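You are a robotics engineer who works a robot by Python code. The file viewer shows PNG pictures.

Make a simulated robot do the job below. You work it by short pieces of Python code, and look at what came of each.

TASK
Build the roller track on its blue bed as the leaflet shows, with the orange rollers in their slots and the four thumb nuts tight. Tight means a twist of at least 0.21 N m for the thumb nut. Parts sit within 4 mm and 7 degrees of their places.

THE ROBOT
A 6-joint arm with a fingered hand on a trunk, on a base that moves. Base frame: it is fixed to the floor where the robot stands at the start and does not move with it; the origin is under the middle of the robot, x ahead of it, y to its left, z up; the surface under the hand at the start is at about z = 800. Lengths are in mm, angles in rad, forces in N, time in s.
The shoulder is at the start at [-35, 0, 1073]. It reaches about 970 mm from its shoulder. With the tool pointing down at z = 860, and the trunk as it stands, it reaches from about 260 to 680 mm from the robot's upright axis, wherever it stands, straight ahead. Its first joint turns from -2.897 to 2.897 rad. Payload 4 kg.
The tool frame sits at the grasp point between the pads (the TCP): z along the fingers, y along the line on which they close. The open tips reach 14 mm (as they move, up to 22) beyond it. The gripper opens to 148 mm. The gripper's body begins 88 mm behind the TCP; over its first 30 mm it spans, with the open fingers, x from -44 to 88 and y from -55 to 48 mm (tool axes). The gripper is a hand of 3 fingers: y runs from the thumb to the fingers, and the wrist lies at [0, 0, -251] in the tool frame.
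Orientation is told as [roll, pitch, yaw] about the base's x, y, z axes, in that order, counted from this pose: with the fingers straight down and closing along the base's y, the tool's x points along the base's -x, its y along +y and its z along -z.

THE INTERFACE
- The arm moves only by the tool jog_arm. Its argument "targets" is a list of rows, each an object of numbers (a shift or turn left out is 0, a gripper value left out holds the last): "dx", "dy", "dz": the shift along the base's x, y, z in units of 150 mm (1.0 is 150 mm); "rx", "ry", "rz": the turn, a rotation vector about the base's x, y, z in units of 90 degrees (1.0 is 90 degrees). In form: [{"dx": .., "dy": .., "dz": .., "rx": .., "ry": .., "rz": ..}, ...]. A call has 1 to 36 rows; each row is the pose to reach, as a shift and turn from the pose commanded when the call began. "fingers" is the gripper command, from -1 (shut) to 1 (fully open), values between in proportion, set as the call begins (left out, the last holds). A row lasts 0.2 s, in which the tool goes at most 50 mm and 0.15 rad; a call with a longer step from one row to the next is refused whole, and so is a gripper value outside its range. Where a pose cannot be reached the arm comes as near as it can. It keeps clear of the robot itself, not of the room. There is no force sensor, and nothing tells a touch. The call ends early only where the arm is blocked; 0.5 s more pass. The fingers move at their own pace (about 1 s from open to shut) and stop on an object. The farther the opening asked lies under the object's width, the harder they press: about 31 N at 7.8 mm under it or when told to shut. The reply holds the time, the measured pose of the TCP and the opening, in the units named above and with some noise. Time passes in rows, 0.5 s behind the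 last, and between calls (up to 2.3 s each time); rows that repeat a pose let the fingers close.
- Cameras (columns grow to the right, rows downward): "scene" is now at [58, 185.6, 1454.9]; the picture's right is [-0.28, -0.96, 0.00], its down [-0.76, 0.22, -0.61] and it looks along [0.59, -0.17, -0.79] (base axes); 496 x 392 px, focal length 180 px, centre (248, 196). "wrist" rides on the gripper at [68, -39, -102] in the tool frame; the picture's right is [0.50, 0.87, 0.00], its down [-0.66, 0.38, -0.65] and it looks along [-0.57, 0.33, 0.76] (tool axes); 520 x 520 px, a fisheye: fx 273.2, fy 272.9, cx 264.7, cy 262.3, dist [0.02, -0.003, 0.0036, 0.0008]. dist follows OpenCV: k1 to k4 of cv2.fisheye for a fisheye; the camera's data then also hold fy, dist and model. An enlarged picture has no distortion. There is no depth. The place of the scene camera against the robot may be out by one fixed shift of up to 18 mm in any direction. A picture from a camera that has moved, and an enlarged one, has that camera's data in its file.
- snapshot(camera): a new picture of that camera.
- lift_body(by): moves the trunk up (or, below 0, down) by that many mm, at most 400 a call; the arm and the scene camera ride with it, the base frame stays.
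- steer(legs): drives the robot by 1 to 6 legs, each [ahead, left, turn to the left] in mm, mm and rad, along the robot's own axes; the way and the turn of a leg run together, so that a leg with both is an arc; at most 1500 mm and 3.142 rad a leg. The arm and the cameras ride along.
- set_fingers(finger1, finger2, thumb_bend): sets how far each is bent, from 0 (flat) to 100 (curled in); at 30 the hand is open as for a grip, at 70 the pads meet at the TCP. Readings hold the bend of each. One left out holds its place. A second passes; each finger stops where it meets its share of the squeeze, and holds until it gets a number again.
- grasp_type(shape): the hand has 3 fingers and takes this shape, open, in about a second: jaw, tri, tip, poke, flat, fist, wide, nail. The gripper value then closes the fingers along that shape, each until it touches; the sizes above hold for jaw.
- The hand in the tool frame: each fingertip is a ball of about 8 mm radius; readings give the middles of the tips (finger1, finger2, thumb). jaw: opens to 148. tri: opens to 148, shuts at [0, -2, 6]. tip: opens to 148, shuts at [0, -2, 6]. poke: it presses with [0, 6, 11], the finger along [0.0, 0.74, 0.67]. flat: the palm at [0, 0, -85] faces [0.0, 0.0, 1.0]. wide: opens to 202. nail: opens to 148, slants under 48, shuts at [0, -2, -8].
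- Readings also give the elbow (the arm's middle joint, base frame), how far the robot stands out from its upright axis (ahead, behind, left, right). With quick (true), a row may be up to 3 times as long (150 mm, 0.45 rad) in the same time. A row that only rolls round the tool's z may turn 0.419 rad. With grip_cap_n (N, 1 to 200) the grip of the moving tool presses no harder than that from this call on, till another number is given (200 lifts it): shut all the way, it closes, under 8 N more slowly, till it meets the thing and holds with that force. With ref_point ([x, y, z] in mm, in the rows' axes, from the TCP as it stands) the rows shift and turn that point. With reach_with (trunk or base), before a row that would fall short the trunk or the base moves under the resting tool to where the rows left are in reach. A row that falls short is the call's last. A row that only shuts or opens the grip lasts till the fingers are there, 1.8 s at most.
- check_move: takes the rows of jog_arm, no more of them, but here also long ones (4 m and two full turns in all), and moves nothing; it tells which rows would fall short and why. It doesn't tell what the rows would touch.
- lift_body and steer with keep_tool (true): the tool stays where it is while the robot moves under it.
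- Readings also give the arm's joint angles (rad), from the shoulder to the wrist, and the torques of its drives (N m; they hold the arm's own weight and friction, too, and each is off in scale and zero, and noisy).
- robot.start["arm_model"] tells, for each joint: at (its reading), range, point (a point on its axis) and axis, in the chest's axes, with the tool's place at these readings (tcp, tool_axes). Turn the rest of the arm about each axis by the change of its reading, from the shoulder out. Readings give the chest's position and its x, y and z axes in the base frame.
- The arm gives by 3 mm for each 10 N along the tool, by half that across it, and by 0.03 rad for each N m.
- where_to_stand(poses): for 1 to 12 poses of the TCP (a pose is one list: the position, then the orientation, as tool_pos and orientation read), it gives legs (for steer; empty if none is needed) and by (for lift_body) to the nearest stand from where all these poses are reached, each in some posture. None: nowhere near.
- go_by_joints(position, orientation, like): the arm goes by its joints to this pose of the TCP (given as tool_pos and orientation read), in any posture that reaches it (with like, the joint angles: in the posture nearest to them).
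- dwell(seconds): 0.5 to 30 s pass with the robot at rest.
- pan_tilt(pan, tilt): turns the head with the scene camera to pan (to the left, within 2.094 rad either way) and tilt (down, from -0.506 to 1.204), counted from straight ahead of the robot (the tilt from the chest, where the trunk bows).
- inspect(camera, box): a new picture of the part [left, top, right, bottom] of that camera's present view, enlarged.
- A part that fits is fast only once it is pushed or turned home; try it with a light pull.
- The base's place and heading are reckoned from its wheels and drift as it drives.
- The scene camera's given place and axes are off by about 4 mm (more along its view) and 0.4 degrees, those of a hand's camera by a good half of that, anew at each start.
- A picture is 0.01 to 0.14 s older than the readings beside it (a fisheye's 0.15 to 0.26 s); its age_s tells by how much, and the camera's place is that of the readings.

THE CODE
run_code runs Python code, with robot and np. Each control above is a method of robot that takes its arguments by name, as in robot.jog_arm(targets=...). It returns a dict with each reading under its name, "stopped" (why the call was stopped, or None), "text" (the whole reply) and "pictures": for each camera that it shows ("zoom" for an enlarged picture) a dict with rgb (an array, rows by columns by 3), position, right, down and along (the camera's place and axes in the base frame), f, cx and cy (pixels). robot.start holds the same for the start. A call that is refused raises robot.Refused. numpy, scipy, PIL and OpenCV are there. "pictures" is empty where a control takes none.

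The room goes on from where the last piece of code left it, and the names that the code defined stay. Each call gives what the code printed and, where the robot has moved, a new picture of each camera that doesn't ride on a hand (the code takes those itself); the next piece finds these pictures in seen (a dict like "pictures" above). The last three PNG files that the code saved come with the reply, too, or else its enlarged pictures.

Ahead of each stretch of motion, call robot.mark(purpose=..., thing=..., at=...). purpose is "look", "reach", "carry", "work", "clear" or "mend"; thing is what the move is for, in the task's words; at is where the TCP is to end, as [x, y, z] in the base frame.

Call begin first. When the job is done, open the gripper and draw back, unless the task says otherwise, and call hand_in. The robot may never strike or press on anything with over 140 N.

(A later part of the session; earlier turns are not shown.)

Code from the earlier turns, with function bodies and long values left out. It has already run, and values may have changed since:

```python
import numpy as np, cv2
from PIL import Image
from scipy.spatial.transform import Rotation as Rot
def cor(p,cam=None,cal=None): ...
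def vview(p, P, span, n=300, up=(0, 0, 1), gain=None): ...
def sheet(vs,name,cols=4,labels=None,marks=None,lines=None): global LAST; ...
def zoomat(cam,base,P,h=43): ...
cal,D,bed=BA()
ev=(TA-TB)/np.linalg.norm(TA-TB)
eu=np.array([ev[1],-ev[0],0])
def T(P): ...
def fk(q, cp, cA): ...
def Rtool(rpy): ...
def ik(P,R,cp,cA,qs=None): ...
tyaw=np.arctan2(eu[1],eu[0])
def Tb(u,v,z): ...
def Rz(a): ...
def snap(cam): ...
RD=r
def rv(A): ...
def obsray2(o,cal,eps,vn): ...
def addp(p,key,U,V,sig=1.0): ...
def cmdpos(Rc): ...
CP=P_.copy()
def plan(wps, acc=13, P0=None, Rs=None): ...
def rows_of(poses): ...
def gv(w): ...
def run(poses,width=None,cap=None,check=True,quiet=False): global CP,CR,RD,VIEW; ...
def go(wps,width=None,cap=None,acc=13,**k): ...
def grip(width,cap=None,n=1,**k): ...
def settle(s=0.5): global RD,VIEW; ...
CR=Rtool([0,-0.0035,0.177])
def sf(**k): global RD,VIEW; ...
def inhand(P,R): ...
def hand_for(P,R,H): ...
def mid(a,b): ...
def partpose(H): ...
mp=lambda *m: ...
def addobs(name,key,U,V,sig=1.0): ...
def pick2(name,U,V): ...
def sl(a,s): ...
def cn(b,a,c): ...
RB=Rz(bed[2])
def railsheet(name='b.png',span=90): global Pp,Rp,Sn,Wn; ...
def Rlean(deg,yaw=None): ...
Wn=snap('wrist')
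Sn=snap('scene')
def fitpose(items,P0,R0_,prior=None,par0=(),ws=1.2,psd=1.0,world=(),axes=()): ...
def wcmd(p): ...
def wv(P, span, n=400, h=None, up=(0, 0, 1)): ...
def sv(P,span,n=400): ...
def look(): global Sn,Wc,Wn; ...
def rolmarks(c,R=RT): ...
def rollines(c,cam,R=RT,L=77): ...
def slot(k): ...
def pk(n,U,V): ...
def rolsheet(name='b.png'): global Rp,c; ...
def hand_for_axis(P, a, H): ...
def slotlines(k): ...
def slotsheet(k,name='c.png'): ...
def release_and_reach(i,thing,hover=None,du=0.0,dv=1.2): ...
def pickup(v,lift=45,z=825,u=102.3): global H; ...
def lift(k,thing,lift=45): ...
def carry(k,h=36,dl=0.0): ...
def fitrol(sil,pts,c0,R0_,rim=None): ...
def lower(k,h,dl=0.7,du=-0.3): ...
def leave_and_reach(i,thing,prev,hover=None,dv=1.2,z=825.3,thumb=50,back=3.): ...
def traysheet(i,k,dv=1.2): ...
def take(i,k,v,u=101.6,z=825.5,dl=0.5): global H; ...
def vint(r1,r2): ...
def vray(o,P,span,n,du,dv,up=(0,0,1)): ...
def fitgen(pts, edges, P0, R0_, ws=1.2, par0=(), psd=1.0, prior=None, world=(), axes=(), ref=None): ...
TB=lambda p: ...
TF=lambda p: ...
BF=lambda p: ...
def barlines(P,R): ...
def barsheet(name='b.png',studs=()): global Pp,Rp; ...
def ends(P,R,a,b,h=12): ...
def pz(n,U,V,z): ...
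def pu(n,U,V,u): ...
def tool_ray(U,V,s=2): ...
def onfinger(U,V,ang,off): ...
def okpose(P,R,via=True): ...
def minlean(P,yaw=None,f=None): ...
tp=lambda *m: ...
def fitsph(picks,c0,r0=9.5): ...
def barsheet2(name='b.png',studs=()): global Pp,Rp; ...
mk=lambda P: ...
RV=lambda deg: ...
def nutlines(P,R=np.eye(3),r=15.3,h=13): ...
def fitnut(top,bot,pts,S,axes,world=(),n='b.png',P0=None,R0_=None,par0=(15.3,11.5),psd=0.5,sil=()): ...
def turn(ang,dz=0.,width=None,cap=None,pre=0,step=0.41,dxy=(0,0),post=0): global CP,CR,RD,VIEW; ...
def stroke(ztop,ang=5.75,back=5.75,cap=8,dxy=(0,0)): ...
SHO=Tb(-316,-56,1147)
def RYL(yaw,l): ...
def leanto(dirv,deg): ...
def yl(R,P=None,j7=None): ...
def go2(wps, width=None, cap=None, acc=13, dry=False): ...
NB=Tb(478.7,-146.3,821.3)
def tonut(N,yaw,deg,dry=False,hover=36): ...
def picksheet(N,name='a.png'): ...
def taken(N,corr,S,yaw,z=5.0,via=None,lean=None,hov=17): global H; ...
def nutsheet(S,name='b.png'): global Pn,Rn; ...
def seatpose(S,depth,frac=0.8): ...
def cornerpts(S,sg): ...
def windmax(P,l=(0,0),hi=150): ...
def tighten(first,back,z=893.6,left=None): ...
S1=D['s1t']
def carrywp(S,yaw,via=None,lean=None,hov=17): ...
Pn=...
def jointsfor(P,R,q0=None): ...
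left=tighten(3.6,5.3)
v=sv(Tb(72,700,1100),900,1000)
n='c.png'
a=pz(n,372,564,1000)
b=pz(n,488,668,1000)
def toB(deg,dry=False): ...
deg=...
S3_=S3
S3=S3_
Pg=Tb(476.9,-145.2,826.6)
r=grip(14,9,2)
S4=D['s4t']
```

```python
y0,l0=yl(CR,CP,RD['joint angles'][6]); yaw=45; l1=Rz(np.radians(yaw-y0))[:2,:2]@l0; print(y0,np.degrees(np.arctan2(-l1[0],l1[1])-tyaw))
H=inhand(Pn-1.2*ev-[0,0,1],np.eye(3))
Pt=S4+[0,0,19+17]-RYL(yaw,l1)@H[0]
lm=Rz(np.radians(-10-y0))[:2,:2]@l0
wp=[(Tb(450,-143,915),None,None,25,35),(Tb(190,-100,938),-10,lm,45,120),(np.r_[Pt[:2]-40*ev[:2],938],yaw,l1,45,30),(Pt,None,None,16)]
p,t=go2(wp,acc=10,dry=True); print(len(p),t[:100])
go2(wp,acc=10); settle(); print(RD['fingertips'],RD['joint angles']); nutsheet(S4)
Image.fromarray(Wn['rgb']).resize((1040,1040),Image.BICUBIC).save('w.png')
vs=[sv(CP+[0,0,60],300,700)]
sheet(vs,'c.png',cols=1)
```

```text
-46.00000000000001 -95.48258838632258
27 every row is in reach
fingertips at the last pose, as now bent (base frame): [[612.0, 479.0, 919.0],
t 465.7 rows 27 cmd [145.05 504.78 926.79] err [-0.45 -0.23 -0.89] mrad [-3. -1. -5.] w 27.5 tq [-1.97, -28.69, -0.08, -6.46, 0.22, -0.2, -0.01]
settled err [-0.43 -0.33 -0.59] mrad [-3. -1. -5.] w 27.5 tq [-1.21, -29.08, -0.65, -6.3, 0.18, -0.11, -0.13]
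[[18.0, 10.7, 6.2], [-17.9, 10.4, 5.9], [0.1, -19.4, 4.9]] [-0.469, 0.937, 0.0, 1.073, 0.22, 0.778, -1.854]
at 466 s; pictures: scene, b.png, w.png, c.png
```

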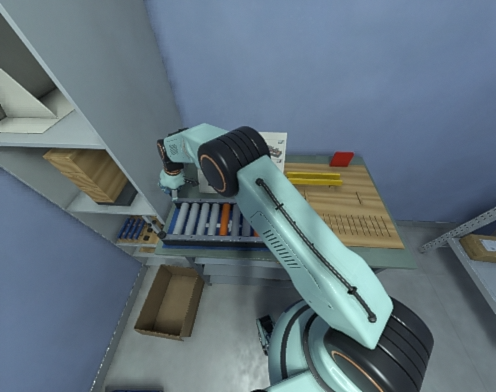

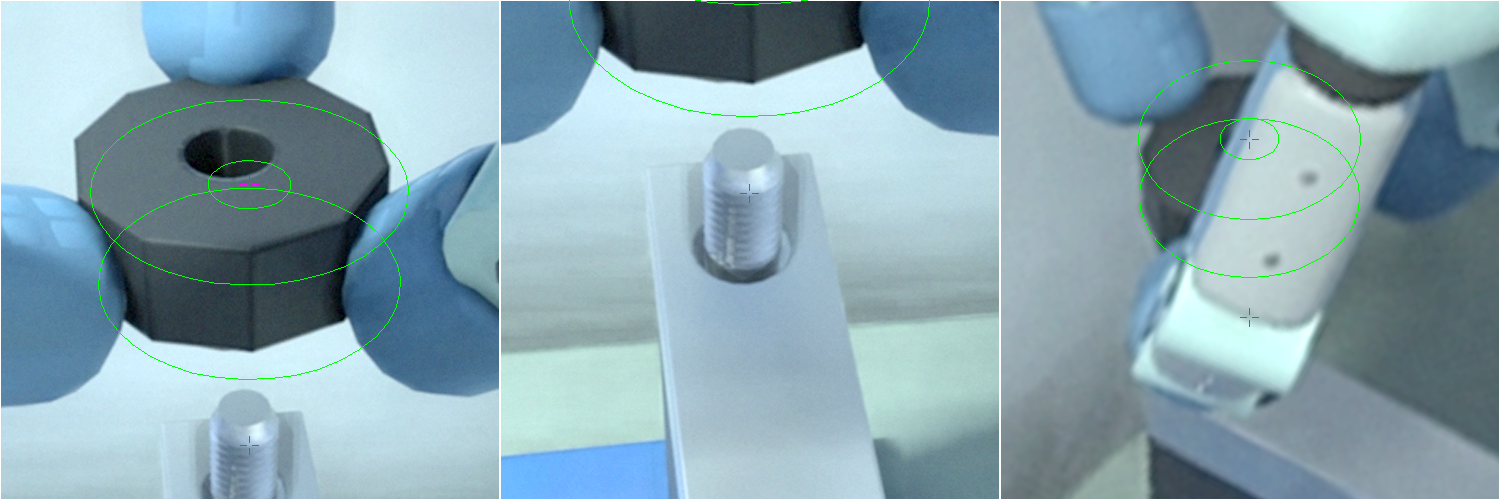

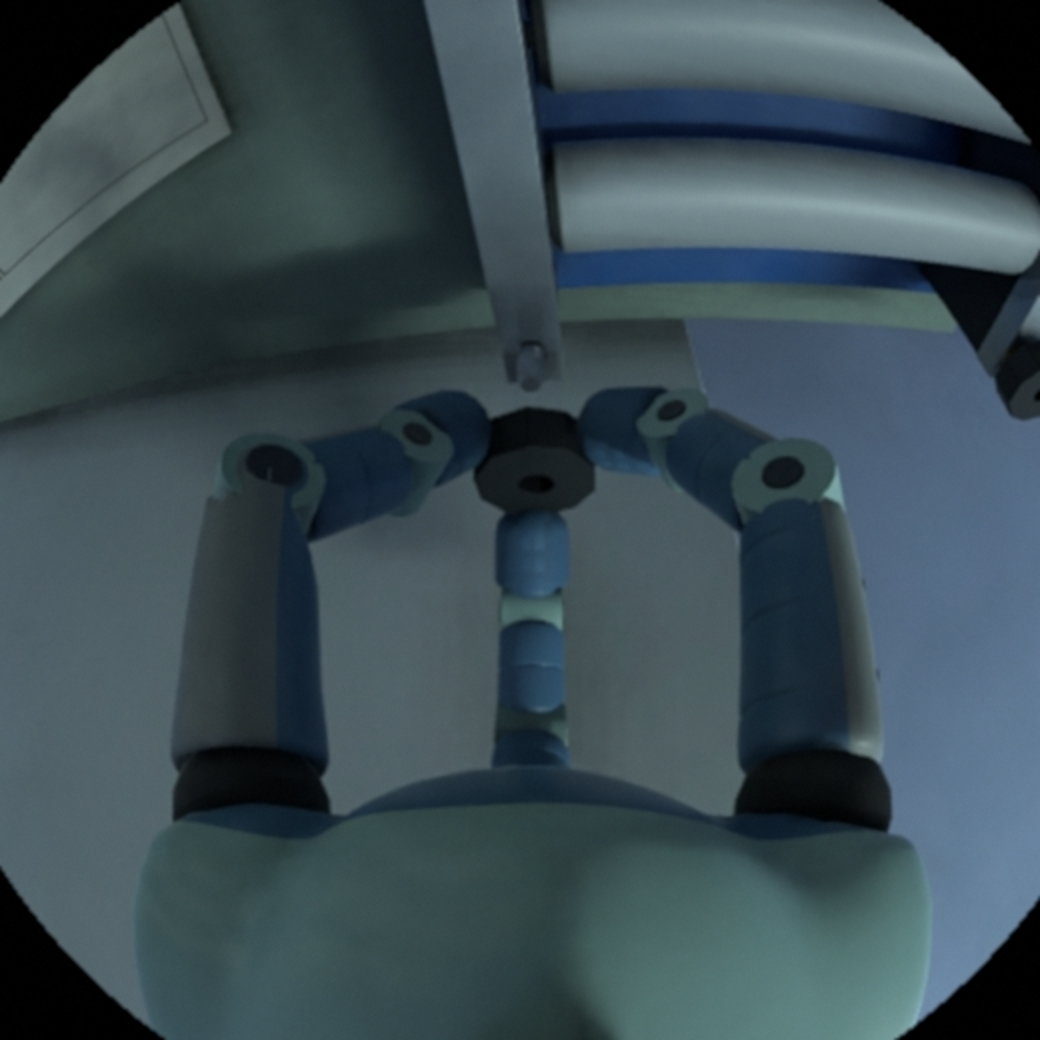

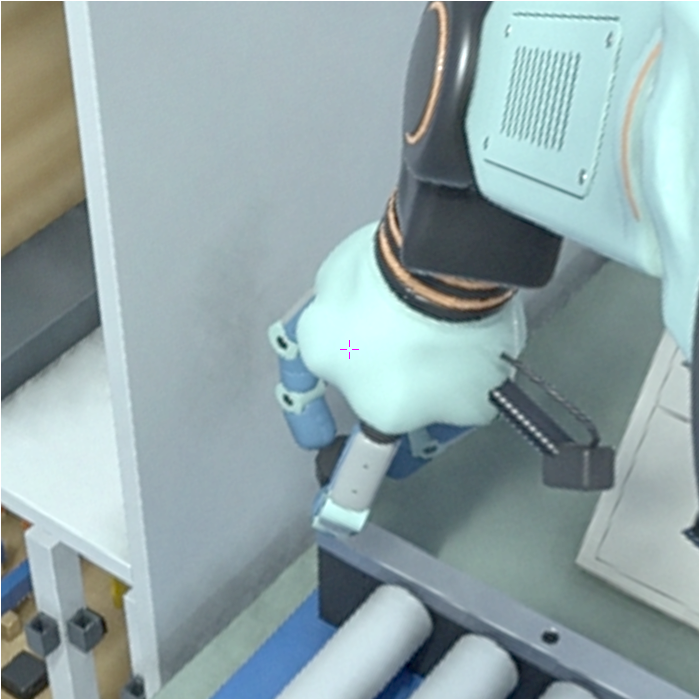

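```python
print(RB.T@(pz('b.png',743,148,884.5)-S4))
v=vview(zoomat('scene',Sn,Pn,20),Pn-[0,0,6],44,600); im=v['rgb'].astype(float); v['rgb']=np.clip((im-30)*2.2,0,255).astype(np.uint8)
sheet([v],'a.png',cols=1,marks=[[Pn]])
def fitnut2(top,bot,pts,S,axes,world,P0,ws=2.0,extra=[],edges=[]):
    global fitgen
    f0=fitgen
    def g(it,e,*a,**k): k['ws']=ws; return f0(it+extra,edges,*a,**k)
    fitgen=g
    try: return fitnut(top,bot,pts,S,axes,world=world,P0=P0,par0=(15.35,11.45),psd=0.05)
    finally: fitgen=f0
Pq,Rq=fitnut2([(76,137),(128,92),(303,79),(370,112),(388,170),(343,228),(252,251),(147,243),(80,196),(1140,152)],[(251,351),(152,340),(342,320)],[(228,152,(0,0,0))],S4,[(743,200),(743,245)],[(743,148,S4),(743,250,S4+[0,0,-13.9])],Pn)
```

```text
[0.14 6.33 0.01]
pose [145.54 508.62 918.43] turn mrad [21. -4. -0.] wrist shift [ 0.8  -0.21 -2.25] [-10.6   8.8  -4.6] par [15.39 11.47] sd [0.4  0.55 0.83] [14. 12. 10.]
res [0.2, 0.3, 0.2, 0.3, 0.1, 0.2, 0.4, 0.1, 0.1, 5.6, 0.3, 0.5, 0.3, 0.3, 0.8, 0.3, 0.0, 0.0]
bottom - stud (u,v,z) [-0.76  2.41 14.94] tilt u,v [ -1. -21.] in hand [-0.8  0.3  9.2]
at 466 s; pictures: a.png
```

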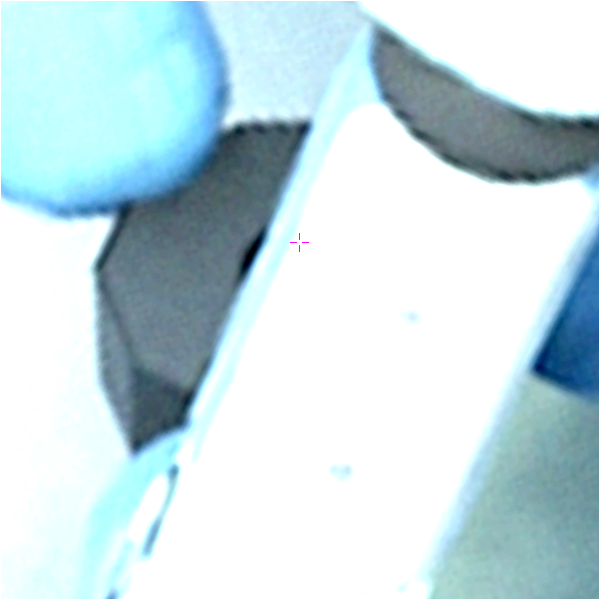

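```python
def fitnut3(picks,pts,S,axes,world,P0,R0_=np.eye(3),ws=2.0,a0=None,edges=()):
    # picks: (sheet,U,V,0 top|1 bottom); vertices matched by nearest ray
    rays=[pick2(*p[:3]) for p in picks]; Rr,hh=15.35,11.45
    V=lambda a,b: np.array([Rr*np.cos(a),Rr*np.sin(a),-b*hh])
    def assign(P,R,a0,sh):
        out=[];c=0
        for (v,o,d),p in zip(rays,picks):
            o=o+(sh if v['src']['cam']=='wrist' else 0); ds=[np.linalg.norm(np.cross(P+R@V(a0+k*np.pi/5,p[3])-o,d)) for k in range(10)]; k=int(np.argmin(ds)); out.append(p[:3]+(V(a0+k*np.pi/5,p[3]),)); c+=ds[k]**2
        return out,c
    _,o,d=pick2(*pts[0][:3]); sh=(P0-o)-((P0-o)@d)*d
    a0=min(np.linspace(0,np.pi/5,37),key=lambda a:assign(P0,R0_,a,sh)[1]); it,_=assign(P0,R0_,a0,sh)
    P,R=fitgen(it+[p+((0,0,0),) for p in pts],list(edges),P0,R0_,ws=ws,axes=[a+(S,) for a in axes],world=world,ref=np.eye(3))
    b=P-19*R[:,2]; e=b-S; print('bottom - stud (u,v,z)',np.array([e@eu,e@ev,e[2]]).round(2),'tilt u,v',(np.array([R[:,2]@eu,R[:,2]@ev])*1000).round(0),'in hand',(CR.T@(P-CP)).round(1)); return P,R
b='b.png'; a='a.png'
Pq,Rq=fitnut3([(b,U,V,0) for U,V in[(76,137),(128,92),(303,79),(370,112),(388,170),(343,228),(252,251),(147,243),(80,196)]]+[(b,U,V,1) for U,V in[(251,351),(152,340),(342,320)]]+[(a,96,268,0),(a,137,364,0),(a,232,124,0),(a,103,380,1),(a,134,455,1)],[(b,228,152)],S4,[(b,743,200),(b,743,245)],[(b,743,148,S4),(b,743,250,S4+[0,0,-13.9])],Pn-[1,0,2])
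```

```text
pose [144.81 504.92 920.19] turn mrad [  9. -13.  -6.] wrist shift [-0.01 -2.66 -3.07] [-2.  -1.6  2.6] par [] sd [0.29 0.24 0.4 ] [11. 10.  8.]
res [0.2, 0.1, 0.2, 0.3, 0.2, 0.5, 0.3, 0.2, 0.1, 0.1, 0.2, 0.0, 0.1, 0.4, 0.5, 0.6, 0.8, 0.2, 0.2, 0.3, 0.0, 0.0]
bottom - stud (u,v,z) [-1.29 -1.48 16.7 ] tilt u,v [-11. -11.] in hand [ 1.9 -0.8  6.3]
at 466 s; pictures: none, as the robot has not moved
```

```python
Pn,Rn=Pq,Rq; H=inhand(Pn,Rn); Pt,Rt_=seatpose(S4,-1.8,0.0)
r=go([(Pt,None,6)],acc=5); settle(); print(RD['fingertips']); nutsheet(S4)
def scenenut(name='a.png'):
    v=vview(zoomat('scene',Sn,Pn,20),Pn-[0,0,6],44,600); im=v['rgb'].astype(float); v['rgb']=np.clip((im-30)*2.2,0,255).astype(np.uint8); sheet([v],name,cols=1,marks=[[Pn]])
scenenut()
```

```text
t 467.3 rows 4 cmd [146.34 506.26 911.89] err [-1.17 -0.29 -0.79] mrad [-1. -2. -1.] w 27.5 tq [-1.08, -29.69, -0.1, -6.32, 0.27, -0.16, -0.05]
settled err [-1.06 -0.37 -0.39] mrad [-1. -2. -1.] w 27.5 tq [-1.27, -29.2, -0.12, -6.09, 0.15, -0.16, -0.04]
[[18.0, 10.7, 6.2], [-17.9, 10.4, 5.9], [0.1, -19.4, 4.9]]
at 468 s; pictures: scene, b.png, a.png
```

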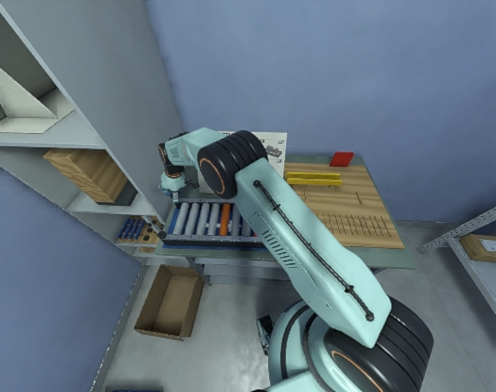

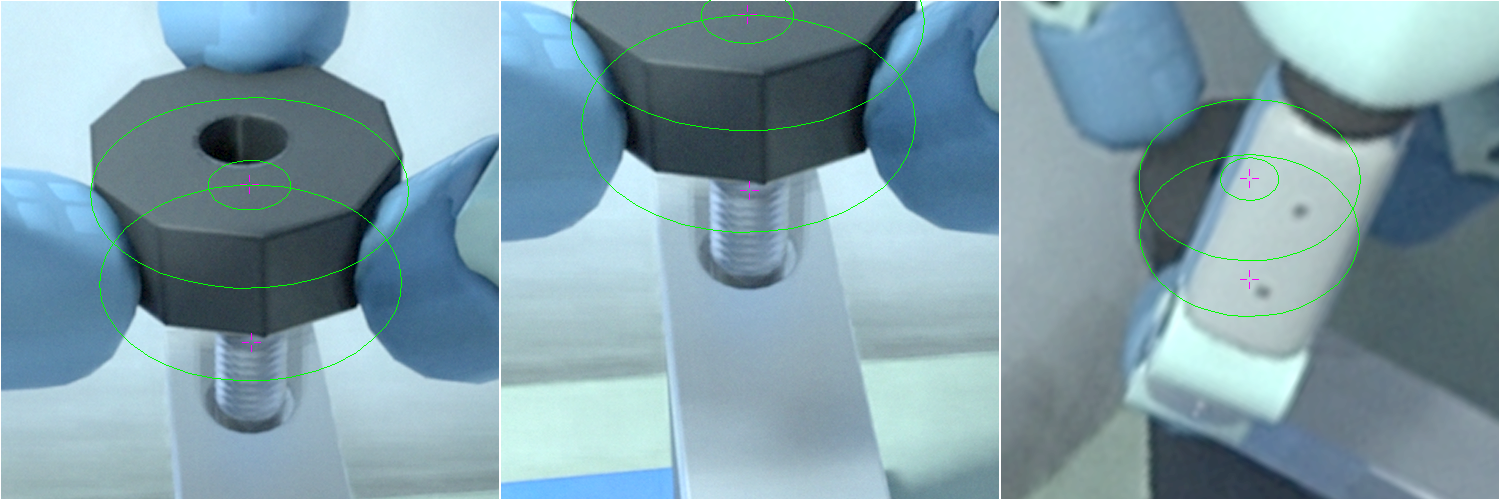

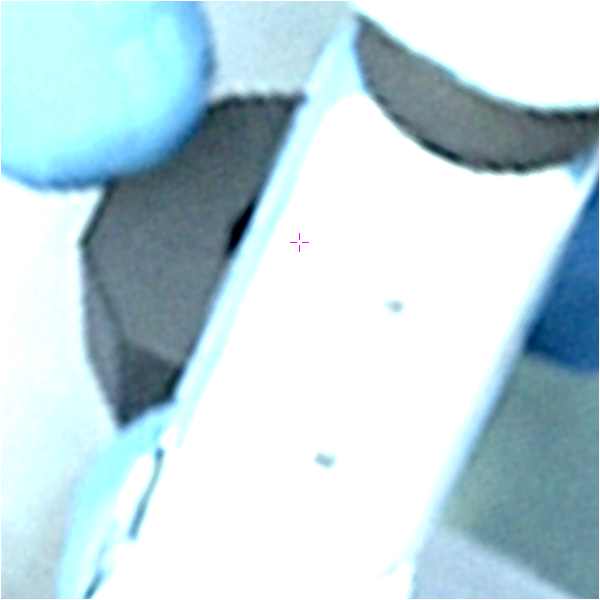

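```python
Pq,Rq=fitnut3([(b,U,V,0) for U,V in[(91,125),(143,80),(318,66),(384,101),(402,157),(357,214),(266,236),(161,227),(93,183)]]+[(b,U,V,1) for U,V in[(266,335),(166,325),(355,306)]]+[(a,82,243,0),(a,123,338,0),(a,218,98,0),(a,89,354,1),(a,120,429,1)],[(b,242,140)],S4,[(b,748,200),(b,748,250)],[(b,748,255,S4+[0,0,-13.9])],Pn)
```

```text
pose [145.7  506.91 905.57] turn mrad [ -1. -15.  -5.] wrist shift [-0.19 -1.81 -2.83] [-2.9 -0.5  2.3] par [] sd [0.25 0.22 0.38] [11. 10.  8.]
res [0.1, 0.1, 0.2, 0.1, 0.1, 0.4, 0.3, 0.1, 0.1, 0.1, 0.1, 0.1, 0.1, 0.4, 0.4, 0.5, 0.8, 0.2, 0.1, 0.0, 0.0]
bottom - stud (u,v,z) [-0.33  0.33  2.08] tilt u,v [-15.  -1.] in hand [ 1.7 -0.1  6.2]
at 468 s; pictures: none, as the robot has not moved
```

```python
H=inhand(Pq,Rq)
r=go([(CP+0.3*eu-0.3*ev+[0,0,-4.5],None,2,1),(CP+0.3*eu-0.3*ev+[0,0,-11.0],None,2.5)],acc=3); settle(); print(RD['fingertips']); nutsheet(S4); scenenut()
```

```text
t 469.4 rows 6 cmd [146.64 505.96 900.89] err [-1.22 -0.86  2.11] mrad [ 3. -4. -3.] w 24.7 tq [0.57, -25.53, 0.07, -4.39, -0.32, 0.01, -0.09]
settled err [-1.34 -0.78  2.01] mrad [ 3. -4. -3.] w 24.6 tq [0.26, -25.04, -0.74, -5.57, -0.4, 0.05, -0.03]
[[15.9, 9.3, 4.4], [-14.1, 9.1, 3.7], [0.0, -18.0, 4.9]]
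at 470 s; pictures: scene, b.png, a.png
```

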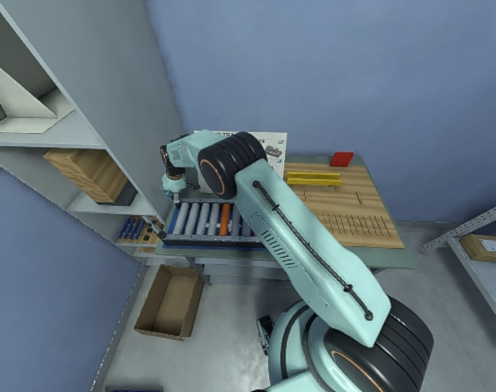

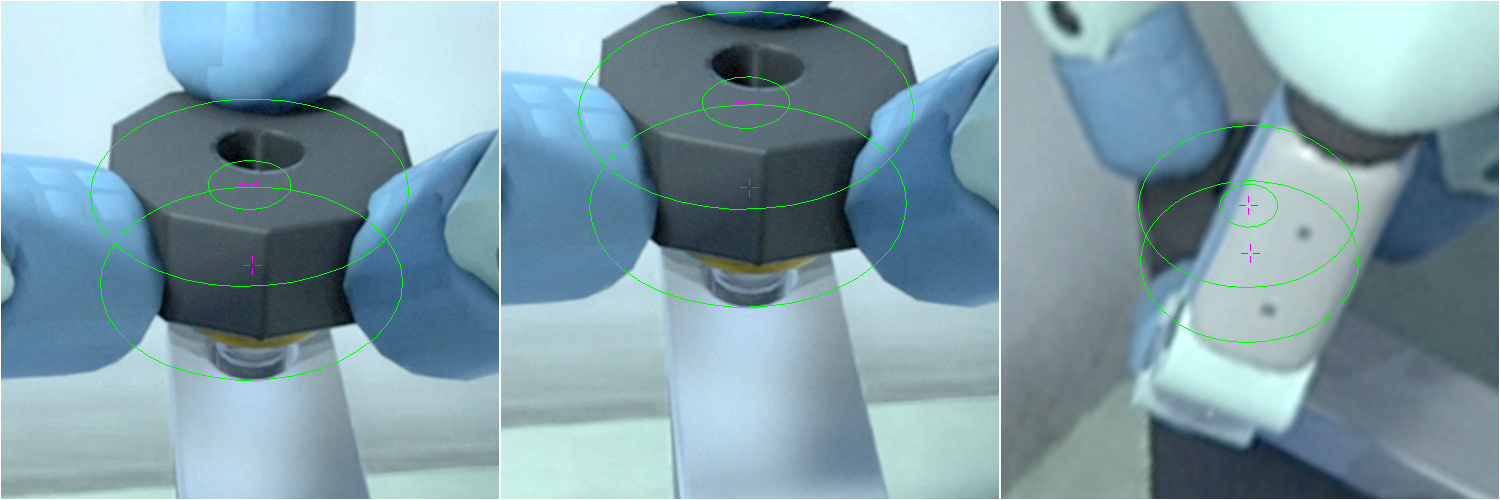

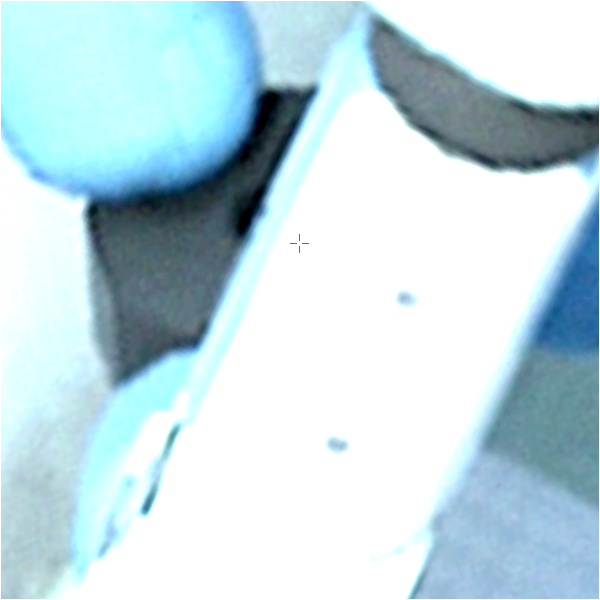

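```python
R0=Rot.from_rotvec(-0.12*eu).as_matrix()
Pq,Rq=fitnut3([(b,U,V,0) for U,V in[(112,125),(403,131),(269,230),(169,218),(412,170)]]+[(b,U,V,1) for U,V in[(266,339),(170,327),(354,322)]]+[(a,87,207,0),(a,112,290,0),(a,97,335,1)],[(b,261,150)],S4,[(b,750,280)],[(b,750,274,S4+[0,0,-13.9])],Pn+[0,1,2],R0_=R0)
```

```text
pose [147.28 508.08 895.75] turn mrad [-96.  65.  37.] wrist shift [-0.33 -1.65 -0.05] [-2.3  3.5 -1.8] par [] sd [0.28 0.27 0.43] [13. 12. 11.]
res [0.2, 0.2, 0.3, 0.3, 0.6, 0.2, 0.8, 0.4, 0.4, 0.4, 0.4, 0.1, 0.3, 0.1]
bottom - stud (u,v,z) [ 0.09 -0.55 -7.61] tilt u,v [ 46. 107.] in hand [-0.5 -0.2  5.6]
at 470 s; pictures: none, as the robot has not moved
```

```python
def handpts():
    pts=[]
    for a in np.radians([30,150,-90]):
        e=np.array([np.cos(a),np.sin(a),0]); t=np.array([-np.sin(a),np.cos(a),0]); z=np.array([0,0,1.])
        for (r,zz,rad,hw) in[(54,-40,9,10.5),(42,-12,9,10),(31,9.5,10,3),(41,-80,10,8)]:
            for b_ in np.linspace(0,2*np.pi,16):
                for s in(-1,1): pts.append(e*(r+rad*np.cos(b_))+z*(zz+rad*np.sin(b_))+s*hw*t)
    n1=len(pts); a=np.radians(-30); e=np.array([np.cos(a),np.sin(a),0]); t=np.array([-np.sin(a),np.cos(a),0])
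    for r,zz in[(72,-108),(88,-92),(104,-106),(90,-126)]:
        for s in(-1,1): pts.append(e*r+[0,0,zz]+s*15*t)
    for b_ in np.linspace(0,2*np.pi,24): pts.append(np.array([57*np.cos(b_),57*np.sin(b_),-95]))
    return np.array(pts),n1
HP,n1=handpts()
def wallgap(P,R):
    Q=P+HP@R.T; t=np.array([T(q) for q in Q]); g=np.hypot(np.maximum(72-t[:,0],0),np.maximum(566-t[:,1],0))-np.where(t[:,0]>72,np.maximum(t[:,1]-566,0),0); return g[:n1].min(),g[n1:].min()
def pose4(yaw,deg,zp,az=265,off=(0.5,1.2)):
    l=leanto(np.cos(np.radians(az))*eu+np.sin(np.radians(az))*ev,deg); R=RYL(yaw,l); return np.r_[(S4+off[0]*eu+off[1]*ev)[:2],zp]-9.5*R[:,2],R
for deg,ys in((3.5,(120,110,100,90,85,80)),(7,(85,75,65)),(10.5,(120,70,60,50,-50,-60,-70,-80))):
    for y in ys:
        P,R=pose4(y,deg,891,az=265 if deg>4 else 240); q,e=jointsfor(P,R); print(deg,y,np.round(wallgap(P,R),1),'J4',q[3].round(2),'J7',q[6].round(2),round(e,2),robot.check_move(targets=rows_of([(P,R)]))['text'][:60].replace('\n',' '))
```

```text
3.5 120 [  5.  -59.2] J4 0.21 J7 -3.36 168.69 would fall short: row 1 (row 1: joint 6 at its end (1 is at 
3.5 110 [ 12.5 -56.3] J4 0.21 J7 -3.55 166.96 would fall short: row 1 (row 1: joint 6 at its end (1 is at 
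3.5 100 [  5.6 -54.9] J4 0.21 J7 -3.73 164.63 would fall short: row 1 (row 1: joint 6 at its end (1 is at 
3.5 90 [  0.3 -50.3] J4 0.21 J7 -0.78 161.75 would fall short: row 1 (row 1: joint 6 at its end (1 is at 
3.5 85 [ -1.8 -46.8] J4 0.21 J7 -0.87 160.15 would fall short: row 1 (row 1: joint 6 at its end (1 is at 
3.5 80 [ -3.4 -42.5] J4 0.21 J7 -0.96 158.46 would fall short: row 1 (row 1: joint 6 at its end (1 is at 
7 85 [ -5.1 -53.9] J4 0.21 J7 -0.84 167.9 would fall short: row 1 (row 1: joint 6 at its end (1 is at 
7 75 [ -7.8 -44.7] J4 0.21 J7 -1.02 164.51 would fall short: row 1 (row 1: joint 6 at its end (1 is at 
7 65 [ -8.8 -32.8] J4 0.21 J7 -1.19 160.82 would fall short: row 1 (row 1: joint 6 at its end (1 is at 
10.5 120 [ -0.4 -71.4] J4 0.21 J7 -3.31 185.16 would fall short: row 1 (row 1: joint 6 at its end (1 is at 
10.5 70 [-11.2 -45. ] J4 0.21 J7 -1.09 172.05 would fall short: row 1 (row 1: joint 6 at its end (1 is at 
10.5 60 [-11.2 -32. ] J4 0.21 J7 -1.27 168.32 would fall short: row 1 (row 1: joint 6 at its end (1 is at 
10.5 50 [ -9.8 -16.8] J4 0.21 J7 -1.44 164.47 would fall short: row 1 (row 1: joint 6 at its end (1 is at 
10.5 -50 [-9.4 -9.3] J4 0.21 J7 -3.09 142.09 would fall short: row 1 (row 1: joint 2 at its end (1 is at 
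10.5 -60 [-11.2 -11.1] J4 0.21 J7 -3.25 142.93 would fall short: row 1 (row 1: the arm is stretched; short 
10.5 -70 [-11.2 -12.4] J4 0.21 J7 -3.42 144.38 would fall short: row 1 (row 1: the arm is stretched; short 
10.5 -80 [-12.8 -14.7] J4 0.21 J7 -3.58 146.42 would fall short: row 1 (row 1: the arm is stretched; short
at 470 s; pictures: scene
```

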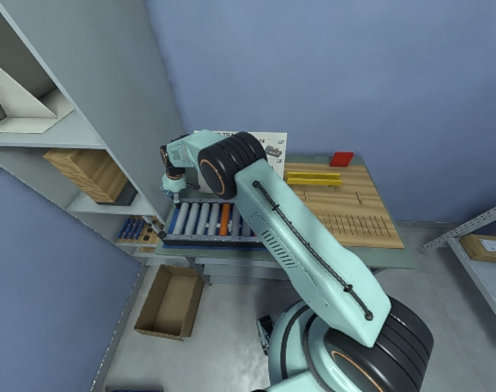

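```python
P,R=pose4(45,19.2,891); print(T(P),T(CP)); print(R,CR); print(eu,ev,T(S4),wallgap(CP,CR),yl(CR,CP,RD['joint angles'][6]),leanto(-ev,19.2))
```

```text
[147.9  510.13 881.85] [146.64 505.96 900.89]
[[ 0.7  -0.7  -0.15]
 [ 0.67  0.71 -0.22]
 [ 0.26  0.05  0.96]] [[-0.69 -0.71  0.09]
 [-0.66  0.68  0.32]
 [-0.29  0.16 -0.94]]
[ 0.99 -0.17  0.  ] [0.17 0.99 0.  ] [146.32 506.6  884.49] (np.float64(12.455815869834169), np.float64(37.38355578029632)) (np.float64(225.06834151613623), array([ 0.32, -0.09])) [ 0.33 -0.06]
at 470 s; pictures: none, as the robot has not moved
```

```python
R0=np.diag([-1.,1,-1]); print(np.abs(Rtool(RD['orientation'])-CR).max())
import types
g=globals(); used=set()
for f in [Rtool,T,Tb,rv,Rz,run,plan,rows_of,cor,wcmd,zoomat,vview,snap,pick2,obsray2,fk,ik,slot,mid,settle,partpose,hand_for]:
    used|={k for k in f.__code__.co_names if k in g and not isinstance(g[k],(types.FunctionType,types.ModuleType,type))}
print(used)
for deg,ys in((3.5,(120,110,100,90,85,80)),(7,(85,75,65)),(10.5,(120,115,70,60,50,-50,-60,-70,-80))):
    for y in ys:
        P,R=pose4(y,deg,891,az=265 if deg>4 else 240); q,e=jointsfor(P,R); print(deg,y,np.round(wallgap(P,R),1),'J4',q[3].round(2),'J7',q[6].round(2),round(e,2),robot.check_move(targets=rows_of([(P,R)]))['text'][:60].replace('\n',' '))
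```

```text
0.0044969539127978075
{'MR', 'EP', 'D', 'q0', 'LOG', 'robot', 'RD', 'ev', 'MP', 'x', 'CP', 'JI', 'by', 'TA', 'CAL', 'EPS', 'eu', 'R0', 'VIEW', 'CR', 'VN', 'AM'}
3.5 120 [12.6  6.8] J4 0.56 J7 -2.94 0.0 every row is in reach fingertips at the last pose, as now be
3.5 110 [20.   7.1] J4 0.56 J7 -2.77 0.0 every row is in reach fingertips at the last pose, as now be
3.5 100 [12.1  6.9] J4 0.56 J7 -2.59 0.0 every row is in reach fingertips at the last pose, as now be
3.5 90 [5.7 6.8] J4 0.56 J7 -2.42 0.0 every row is in reach fingertips at the last pose, as now be
3.5 85 [3.1 6.9] J4 0.56 J7 -2.33 0.0 every row is in reach fingertips at the last pose, as now be
3.5 80 [0.9 7.3] J4 0.56 J7 -2.24 0.0 every row is in reach fingertips at the last pose, as now be
7 85 [ 6.8 14.4] J4 0.69 J7 -2.38 0.0 every row is in reach fingertips at the last pose, as now be
7 75 [ 3.  14.4] J4 0.69 J7 -2.2 0.0 every row is in reach fingertips at the last pose, as now be
7 65 [ 1.1 14.8] J4 0.69 J7 -2.03 0.0 every row is in reach fingertips at the last pose, as now be
10.5 120 [19.6 21.1] J4 0.82 J7 -3.03 0.0 every row is in reach fingertips at the last pose, as now be
10.5 115 [23.3 21.3] J4 0.82 J7 -2.94 0.0 every row is in reach fingertips at the last pose, as now be
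10.5 70 [ 5.4 21.2] J4 0.82 J7 -2.15 0.0 every row is in reach fingertips at the last pose, as now be
10.5 60 [ 4.4 21.2] J4 0.82 J7 -1.98 0.0 every row is in reach fingertips at the last pose, as now be
10.5 50 [ 5.2 21.5] J4 0.82 J7 -1.81 0.0 every row is in reach fingertips at the last pose, as now be
10.5 -50 [ 5.4 21.2] J4 0.82 J7 -0.06 0.0 every row is in reach fingertips at the last pose, as now be
10.5 -60 [ 4.4 21.6] J4 0.82 J7 0.11 0.0 every row is in reach fingertips at the last pose, as now be
10.5 -70 [ 5.2 17.4] J4 0.82 J7 0.29 0.0 every row is in reach fingertips at the last pose, as now be
10.5 -80 [4.4 1.6] J4 0.82 J7 0.46 0.0 every row is in reach fingertips at the last pose, as now be
at 470 s; pictures: scene
```

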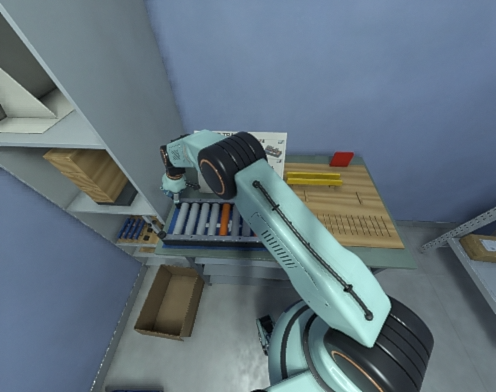

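```python
robot.mark(purpose='work',thing='thumb nut',at=(S4+[0,0,11]).round().tolist())
zp0=(CP+9.5*CR[:,2])[2]; print(zp0)
ys=np.r_[45,45,50,57.5,65.5,73.5,81.5,89.5,97.5,105,111,114]
poses=[(CP,CR)]+[pose4(y,np.interp(y,[45,70,100,114],[18.5,13,7,5]),np.interp(y,[45,114],[893,892]),az=np.interp(y,[45,114],[265,255])) for y in ys[1:]]
print([np.round(wallgap(*p_),0).tolist() for p_ in poses],[round(float(np.linalg.norm(rv(poses[i+1][1]@poses[i][1].T))),3) for i in range(len(poses)-1)])
run(poses,width=40); settle(); print(RD['joint angles'])
H=inhand(np.r_[S4[:2],895.2],np.eye(3)); nutsheet(S4); scenenut()
```

```text
891.9207222968178
[[12.0, 37.0], [13.0, 37.0], [12.0, 35.0], [10.0, 31.0], [8.0, 28.0], [8.0, 24.0], [9.0, 22.0], [11.0, 18.0], [14.0, 15.0], [19.0, 13.0], [22.0, 11.0], [19.0, 10.0]] [0.013, 0.09, 0.135, 0.144, 0.143, 0.143, 0.143, 0.143, 0.133, 0.106, 0.053]
t 473.3 rows 12 cmd [146.6  507.   901.46] err [ 0.87 -0.85  0.44] mrad [ 3.  1. -1.] w 39.9 tq [-1.67, -30.22, -0.35, -6.54, 0.03, -0.05, 0.0]
settled err [ 0.87 -0.85  0.24] mrad [ 4.  1. -2.] w 39.9 tq [-2.27, -30.64, -0.14, -6.49, 0.0, 0.03, 0.01]
[-0.524, 1.168, 0.0, 0.635, -0.012, 1.166, -2.857]
at 474 s; pictures: scene, b.png, a.png
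```

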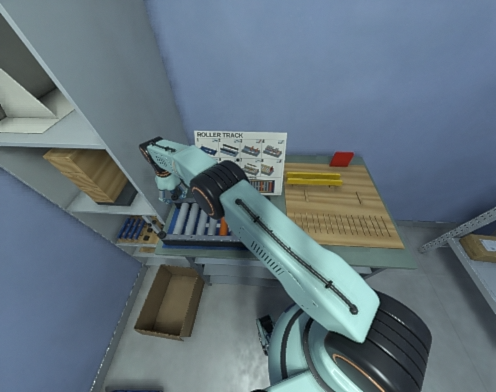

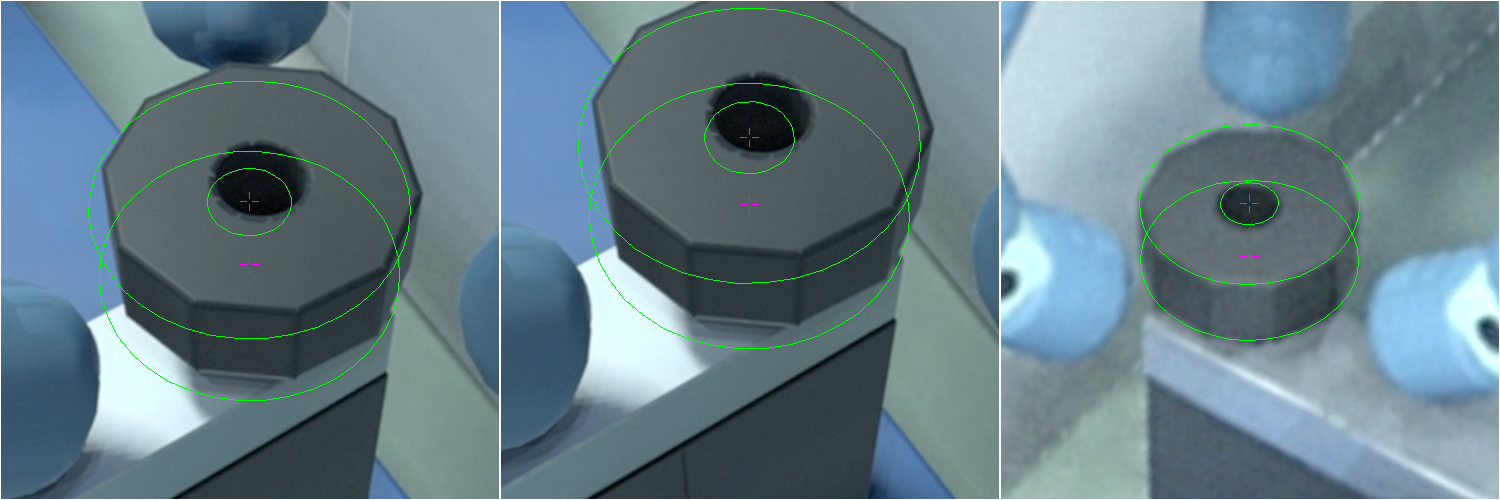

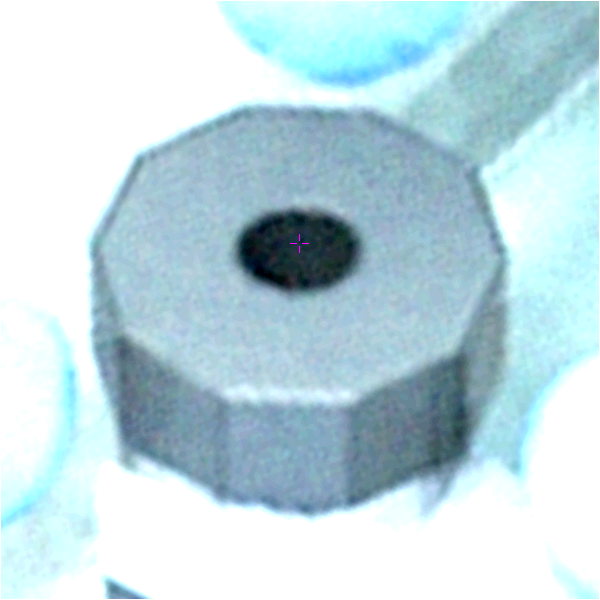

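```python
ys=[114,110,103,95,88,81,74,67,50,27,4,-19,-42,-60]
al=[5,5,5,5.5,7,9,10.5,11,11,11,11,11,11,11]
zs=[892,891.6,891.1,890.8,890.7,890.6,890.5,890.5,890.45,890.4,890.35,890.3,890.25,890.2]
poses=[pose4(y,a_,z_,az=np.interp(a_,[5,11],[255,265])) for y,a_,z_ in zip(ys,al,zs)]
print([np.round(wallgap(*p_),0).tolist() for p_ in poses])
r=run(poses,width=16,cap=7); settle(); print(RD['fingertips'],RD['joint angles'])
H=inhand(np.r_[S4[:2],894.3],np.eye(3)); nutsheet(S4); scenenut()
```

```text
[[19.0, 10.0], [22.0, 11.0], [16.0, 10.0], [11.0, 12.0], [8.0, 14.0], [7.0, 19.0], [6.0, 21.0], [5.0, 22.0], [6.0, 23.0], [7.0, 22.0], [17.0, 22.0], [20.0, 22.0], [8.0, 22.0], [5.0, 23.0]]
t 477.5 rows 14 cmd [146.66 506.   899.53] err [-1.63 -0.36  0.57] mrad [-5.  4. -2.] w 26.0 tq [1.2, -28.62, -0.32, -7.16, -0.55, -0.47, 0.02]
settled err [-1.63 -0.36  0.57] mrad [-5.  4. -2.] w 26.1 tq [1.1, -29.03, -0.91, -6.29, -0.52, -0.41, 0.02]
[[17.7, 9.3, 6.4], [-18.2, 10.0, 4.8], [-0.3, -19.1, 5.1]] [-0.499, 1.079, 0.0, 0.836, 0.075, 0.988, 0.113]
at 478 s; pictures: scene, b.png, a.png
```

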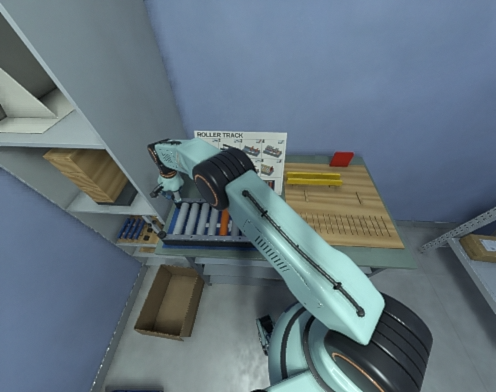

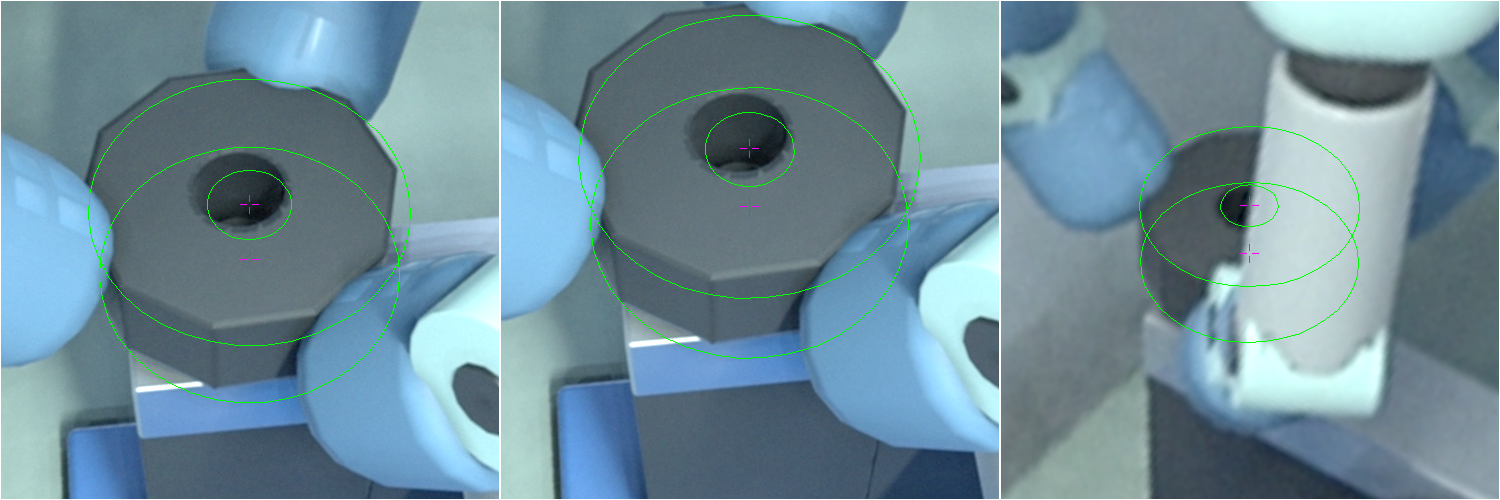

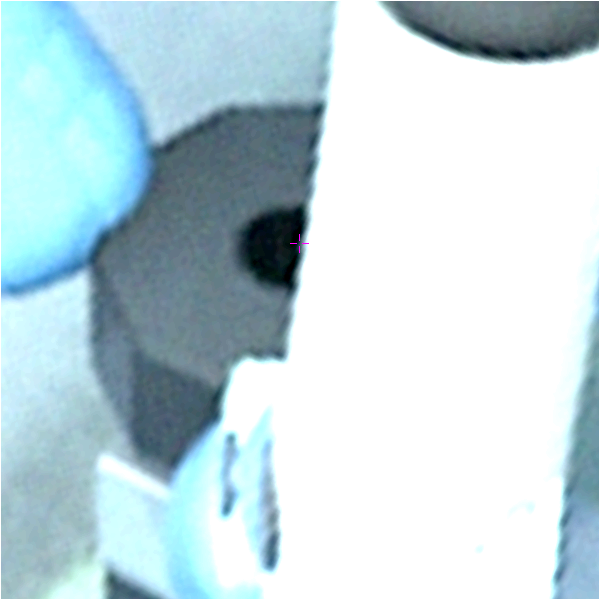

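```python
def stroke4(zp,back,ang,cap=7):
    turn(back,zp-(CP+9.5*CR[:,2])[2],width=40,pre=1); return turn(-ang,-0.3,width=16,cap=cap,pre=1)
stroke4(889.6,3.0,3.2); stroke4(889.1,3.2,3.2); stroke4(888.7,3.2,3.2); settle(); print(yl(CR)[0],wallgap(CP,CR))
H=inhand(np.r_[S4[:2],892.4],np.eye(3)); nutsheet(S4); scenenut()
```

```text
t 481.0 z 898.93 err [ 0.2 -1.  -0.1] mrad [2. 0. 2.] w 39.3 J7 -2.899 tq [-1.55, -30.02, -0.28, -6.6, 0.14, -0.11, 0.02] lag [-0. -0.  0.] tipz [6.3 6.2 6.5]
t 484.1 z 898.63 err [-1.5  1.   0.2] mrad [-4.  3. -1.] w 27.4 J7 0.309 tq [-0.48, -29.75, -0.13, -6.6, 0.06, 0.33, -0.01] lag [1. 1. 2.] tipz [6.2 5.3 4.5]
t 487.2 z 898.43 err [-0.2 -0.7  0.7] mrad [-3.  3. -2.] w 40.9 J7 -2.892 tq [-2.87, -30.47, -0.39, -6.3, 0.01, -0.08, -0.08] lag [-0.  0. -0.] tipz [5.7 6.1 5.6]
t 490.0 z 898.13 err [0.8 1.6 1.5] mrad [-6. -2.  2.] w 25.6 J7 0.309 tq [0.19, -27.08, -0.55, -5.64, -0.31, 0.35, 0.08] lag [ 0. -0.  1.] tipz [5.5 5.3 5.7]
t 493.1 z 898.03 err [-0.5 -0.6  0.4] mrad [ 3. -1.  6.] w 40.7 J7 -2.902 tq [-1.65, -29.59, -0.09, -6.55, 0.19, -0.1, -0.01] lag [ 1. -0.  0.] tipz [5.7 4.8 5.6]
t 495.9 z 897.73 err [-0.1 -0.4  0.1] mrad [-4.  2.  2.] w 26.1 J7 0.307 tq [1.02, -28.41, -0.53, -6.01, -0.37, -0.04, 0.07] lag [-3. -4.  2.] tipz [6.1 5.2 5.5]
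settled err [-0.02 -0.29  0.07] mrad [-4.  2. -4.] w 26.1 tq [1.1, -28.3, -0.13, -6.16, -0.58, 0.01, -0.02]
-71.4591559026164 (np.float64(5.452940882070493), np.float64(15.757270154823455))
at 496 s; pictures: scene, b.png, a.png
```

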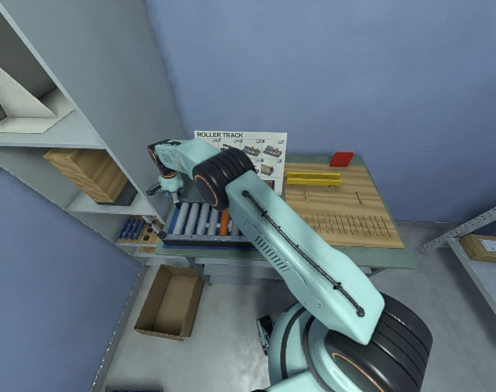

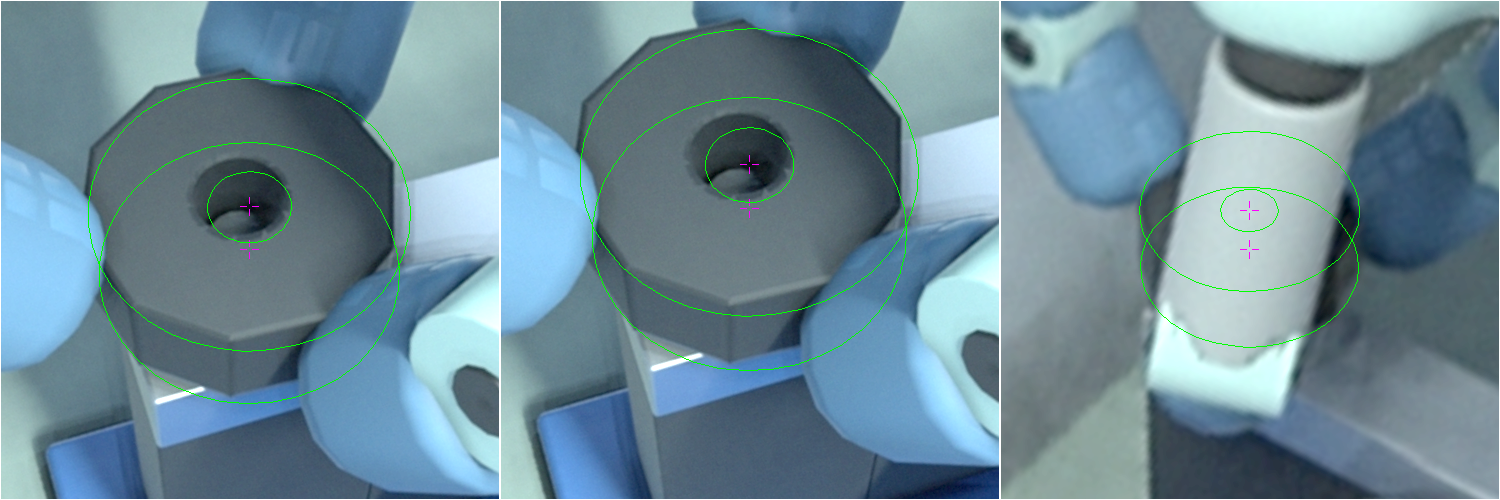

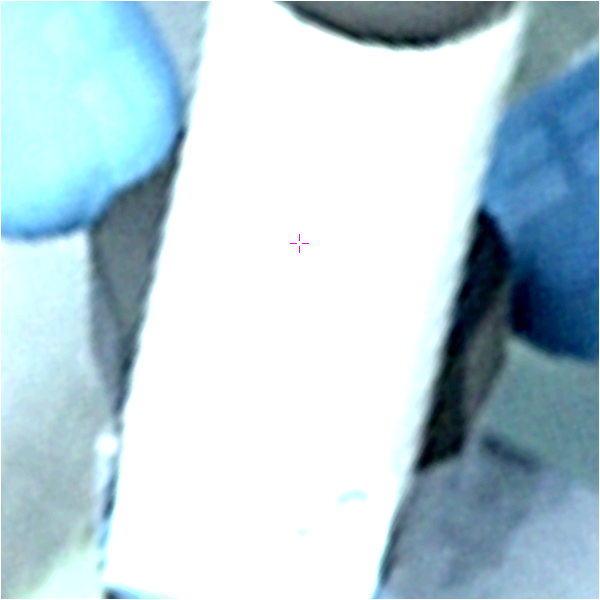

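```python
for zp in(888.4,888.2,888.0,888.0):
    r=stroke4(zp,3.2,3.2)
    if r['joint torques'][6]>0.16: break
settle(); H=inhand(np.r_[S4[:2],889.9],np.eye(3)); nutsheet(S4)
```

```text
t 499.5 z 897.73 err [-0.  -0.9  1.2] mrad [-3. -4.  2.] w 40.9 J7 -2.896 tq [-2.26, -29.41, -0.14, -6.23, 0.01, -0.05, 0.04] lag [-1.  1. -1.] tipz [6.1 5.7 6. ]
t 502.3 z 897.43 err [-1.2  0.4  1.4] mrad [ 0. -5. -0.] w 30.0 J7 0.311 tq [1.54, -29.65, -0.31, -6.49, -0.35, -0.04, -0.02] lag [-1.  2. -2.] tipz [4.9 4.4 5.2]
t 505.5 z 897.53 err [-0.5 -0.5  0.4] mrad [-2.  2.  7.] w 40.2 J7 -2.901 tq [-0.97, -28.82, -0.35, -6.97, 0.13, 0.05, 0.08] lag [ 0. -1.  0.] tipz [5.8 5.5 5.5]
t 508.1 z 897.23 err [-1.9  1.3  0.7] mrad [-1.  2. -1.] w 22.9 J7 0.309 tq [1.96, -28.73, -0.41, -6.57, -0.45, -0.43, 0.07] lag [ 2. -4. -1.] tipz [7.2 6.7 5.5]
t 511.2 z 897.33 err [ 2.1 -1.3 -1.3] mrad [ 2. -1.  6.] w 41.2 J7 -2.902 tq [-1.87, -30.23, -0.64, -6.24, 0.09, -0.11, 0.0] lag [ 2. -0.  1.] tipz [6.5 6.  5. ]
t 514.0 z 897.03 err [-1.3  1.4  0.4] mrad [-3. -1. -4.] w 25.3 J7 0.314 tq [0.91, -28.0, 0.01, -6.28, -0.42, 0.0, 0.09] lag [-5. -1.  0.] tipz [6.6 6.4 5.2]
t 517.1 z 897.33 err [-0.1 -0.7 -0.5] mrad [ 1. -0.  2.] w 40.8 J7 -2.899 tq [-1.88, -30.45, -0.48, -6.59, 0.11, -0.08, -0.01] lag [ 0. -1. -0.] tipz [6.4 6.1 6. ]
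t 520.0 z 897.03 err [-2.4  0.6  1.8] mrad [-1. -1. -1.] w 29.7 J7 0.312 tq [0.92, -28.32, 0.04, -5.46, -0.39, 0.25, 0.09] lag [-1. -0. -3.] tipz [5.8 5.1 6.2]
settled err [-2.53  0.7   1.77] mrad [-1. -1. -1.] w 29.5 tq [0.59, -28.12, 0.54, -5.86, -0.32, 0.37, -0.01]
at 523 s; pictures: scene, b.png
```

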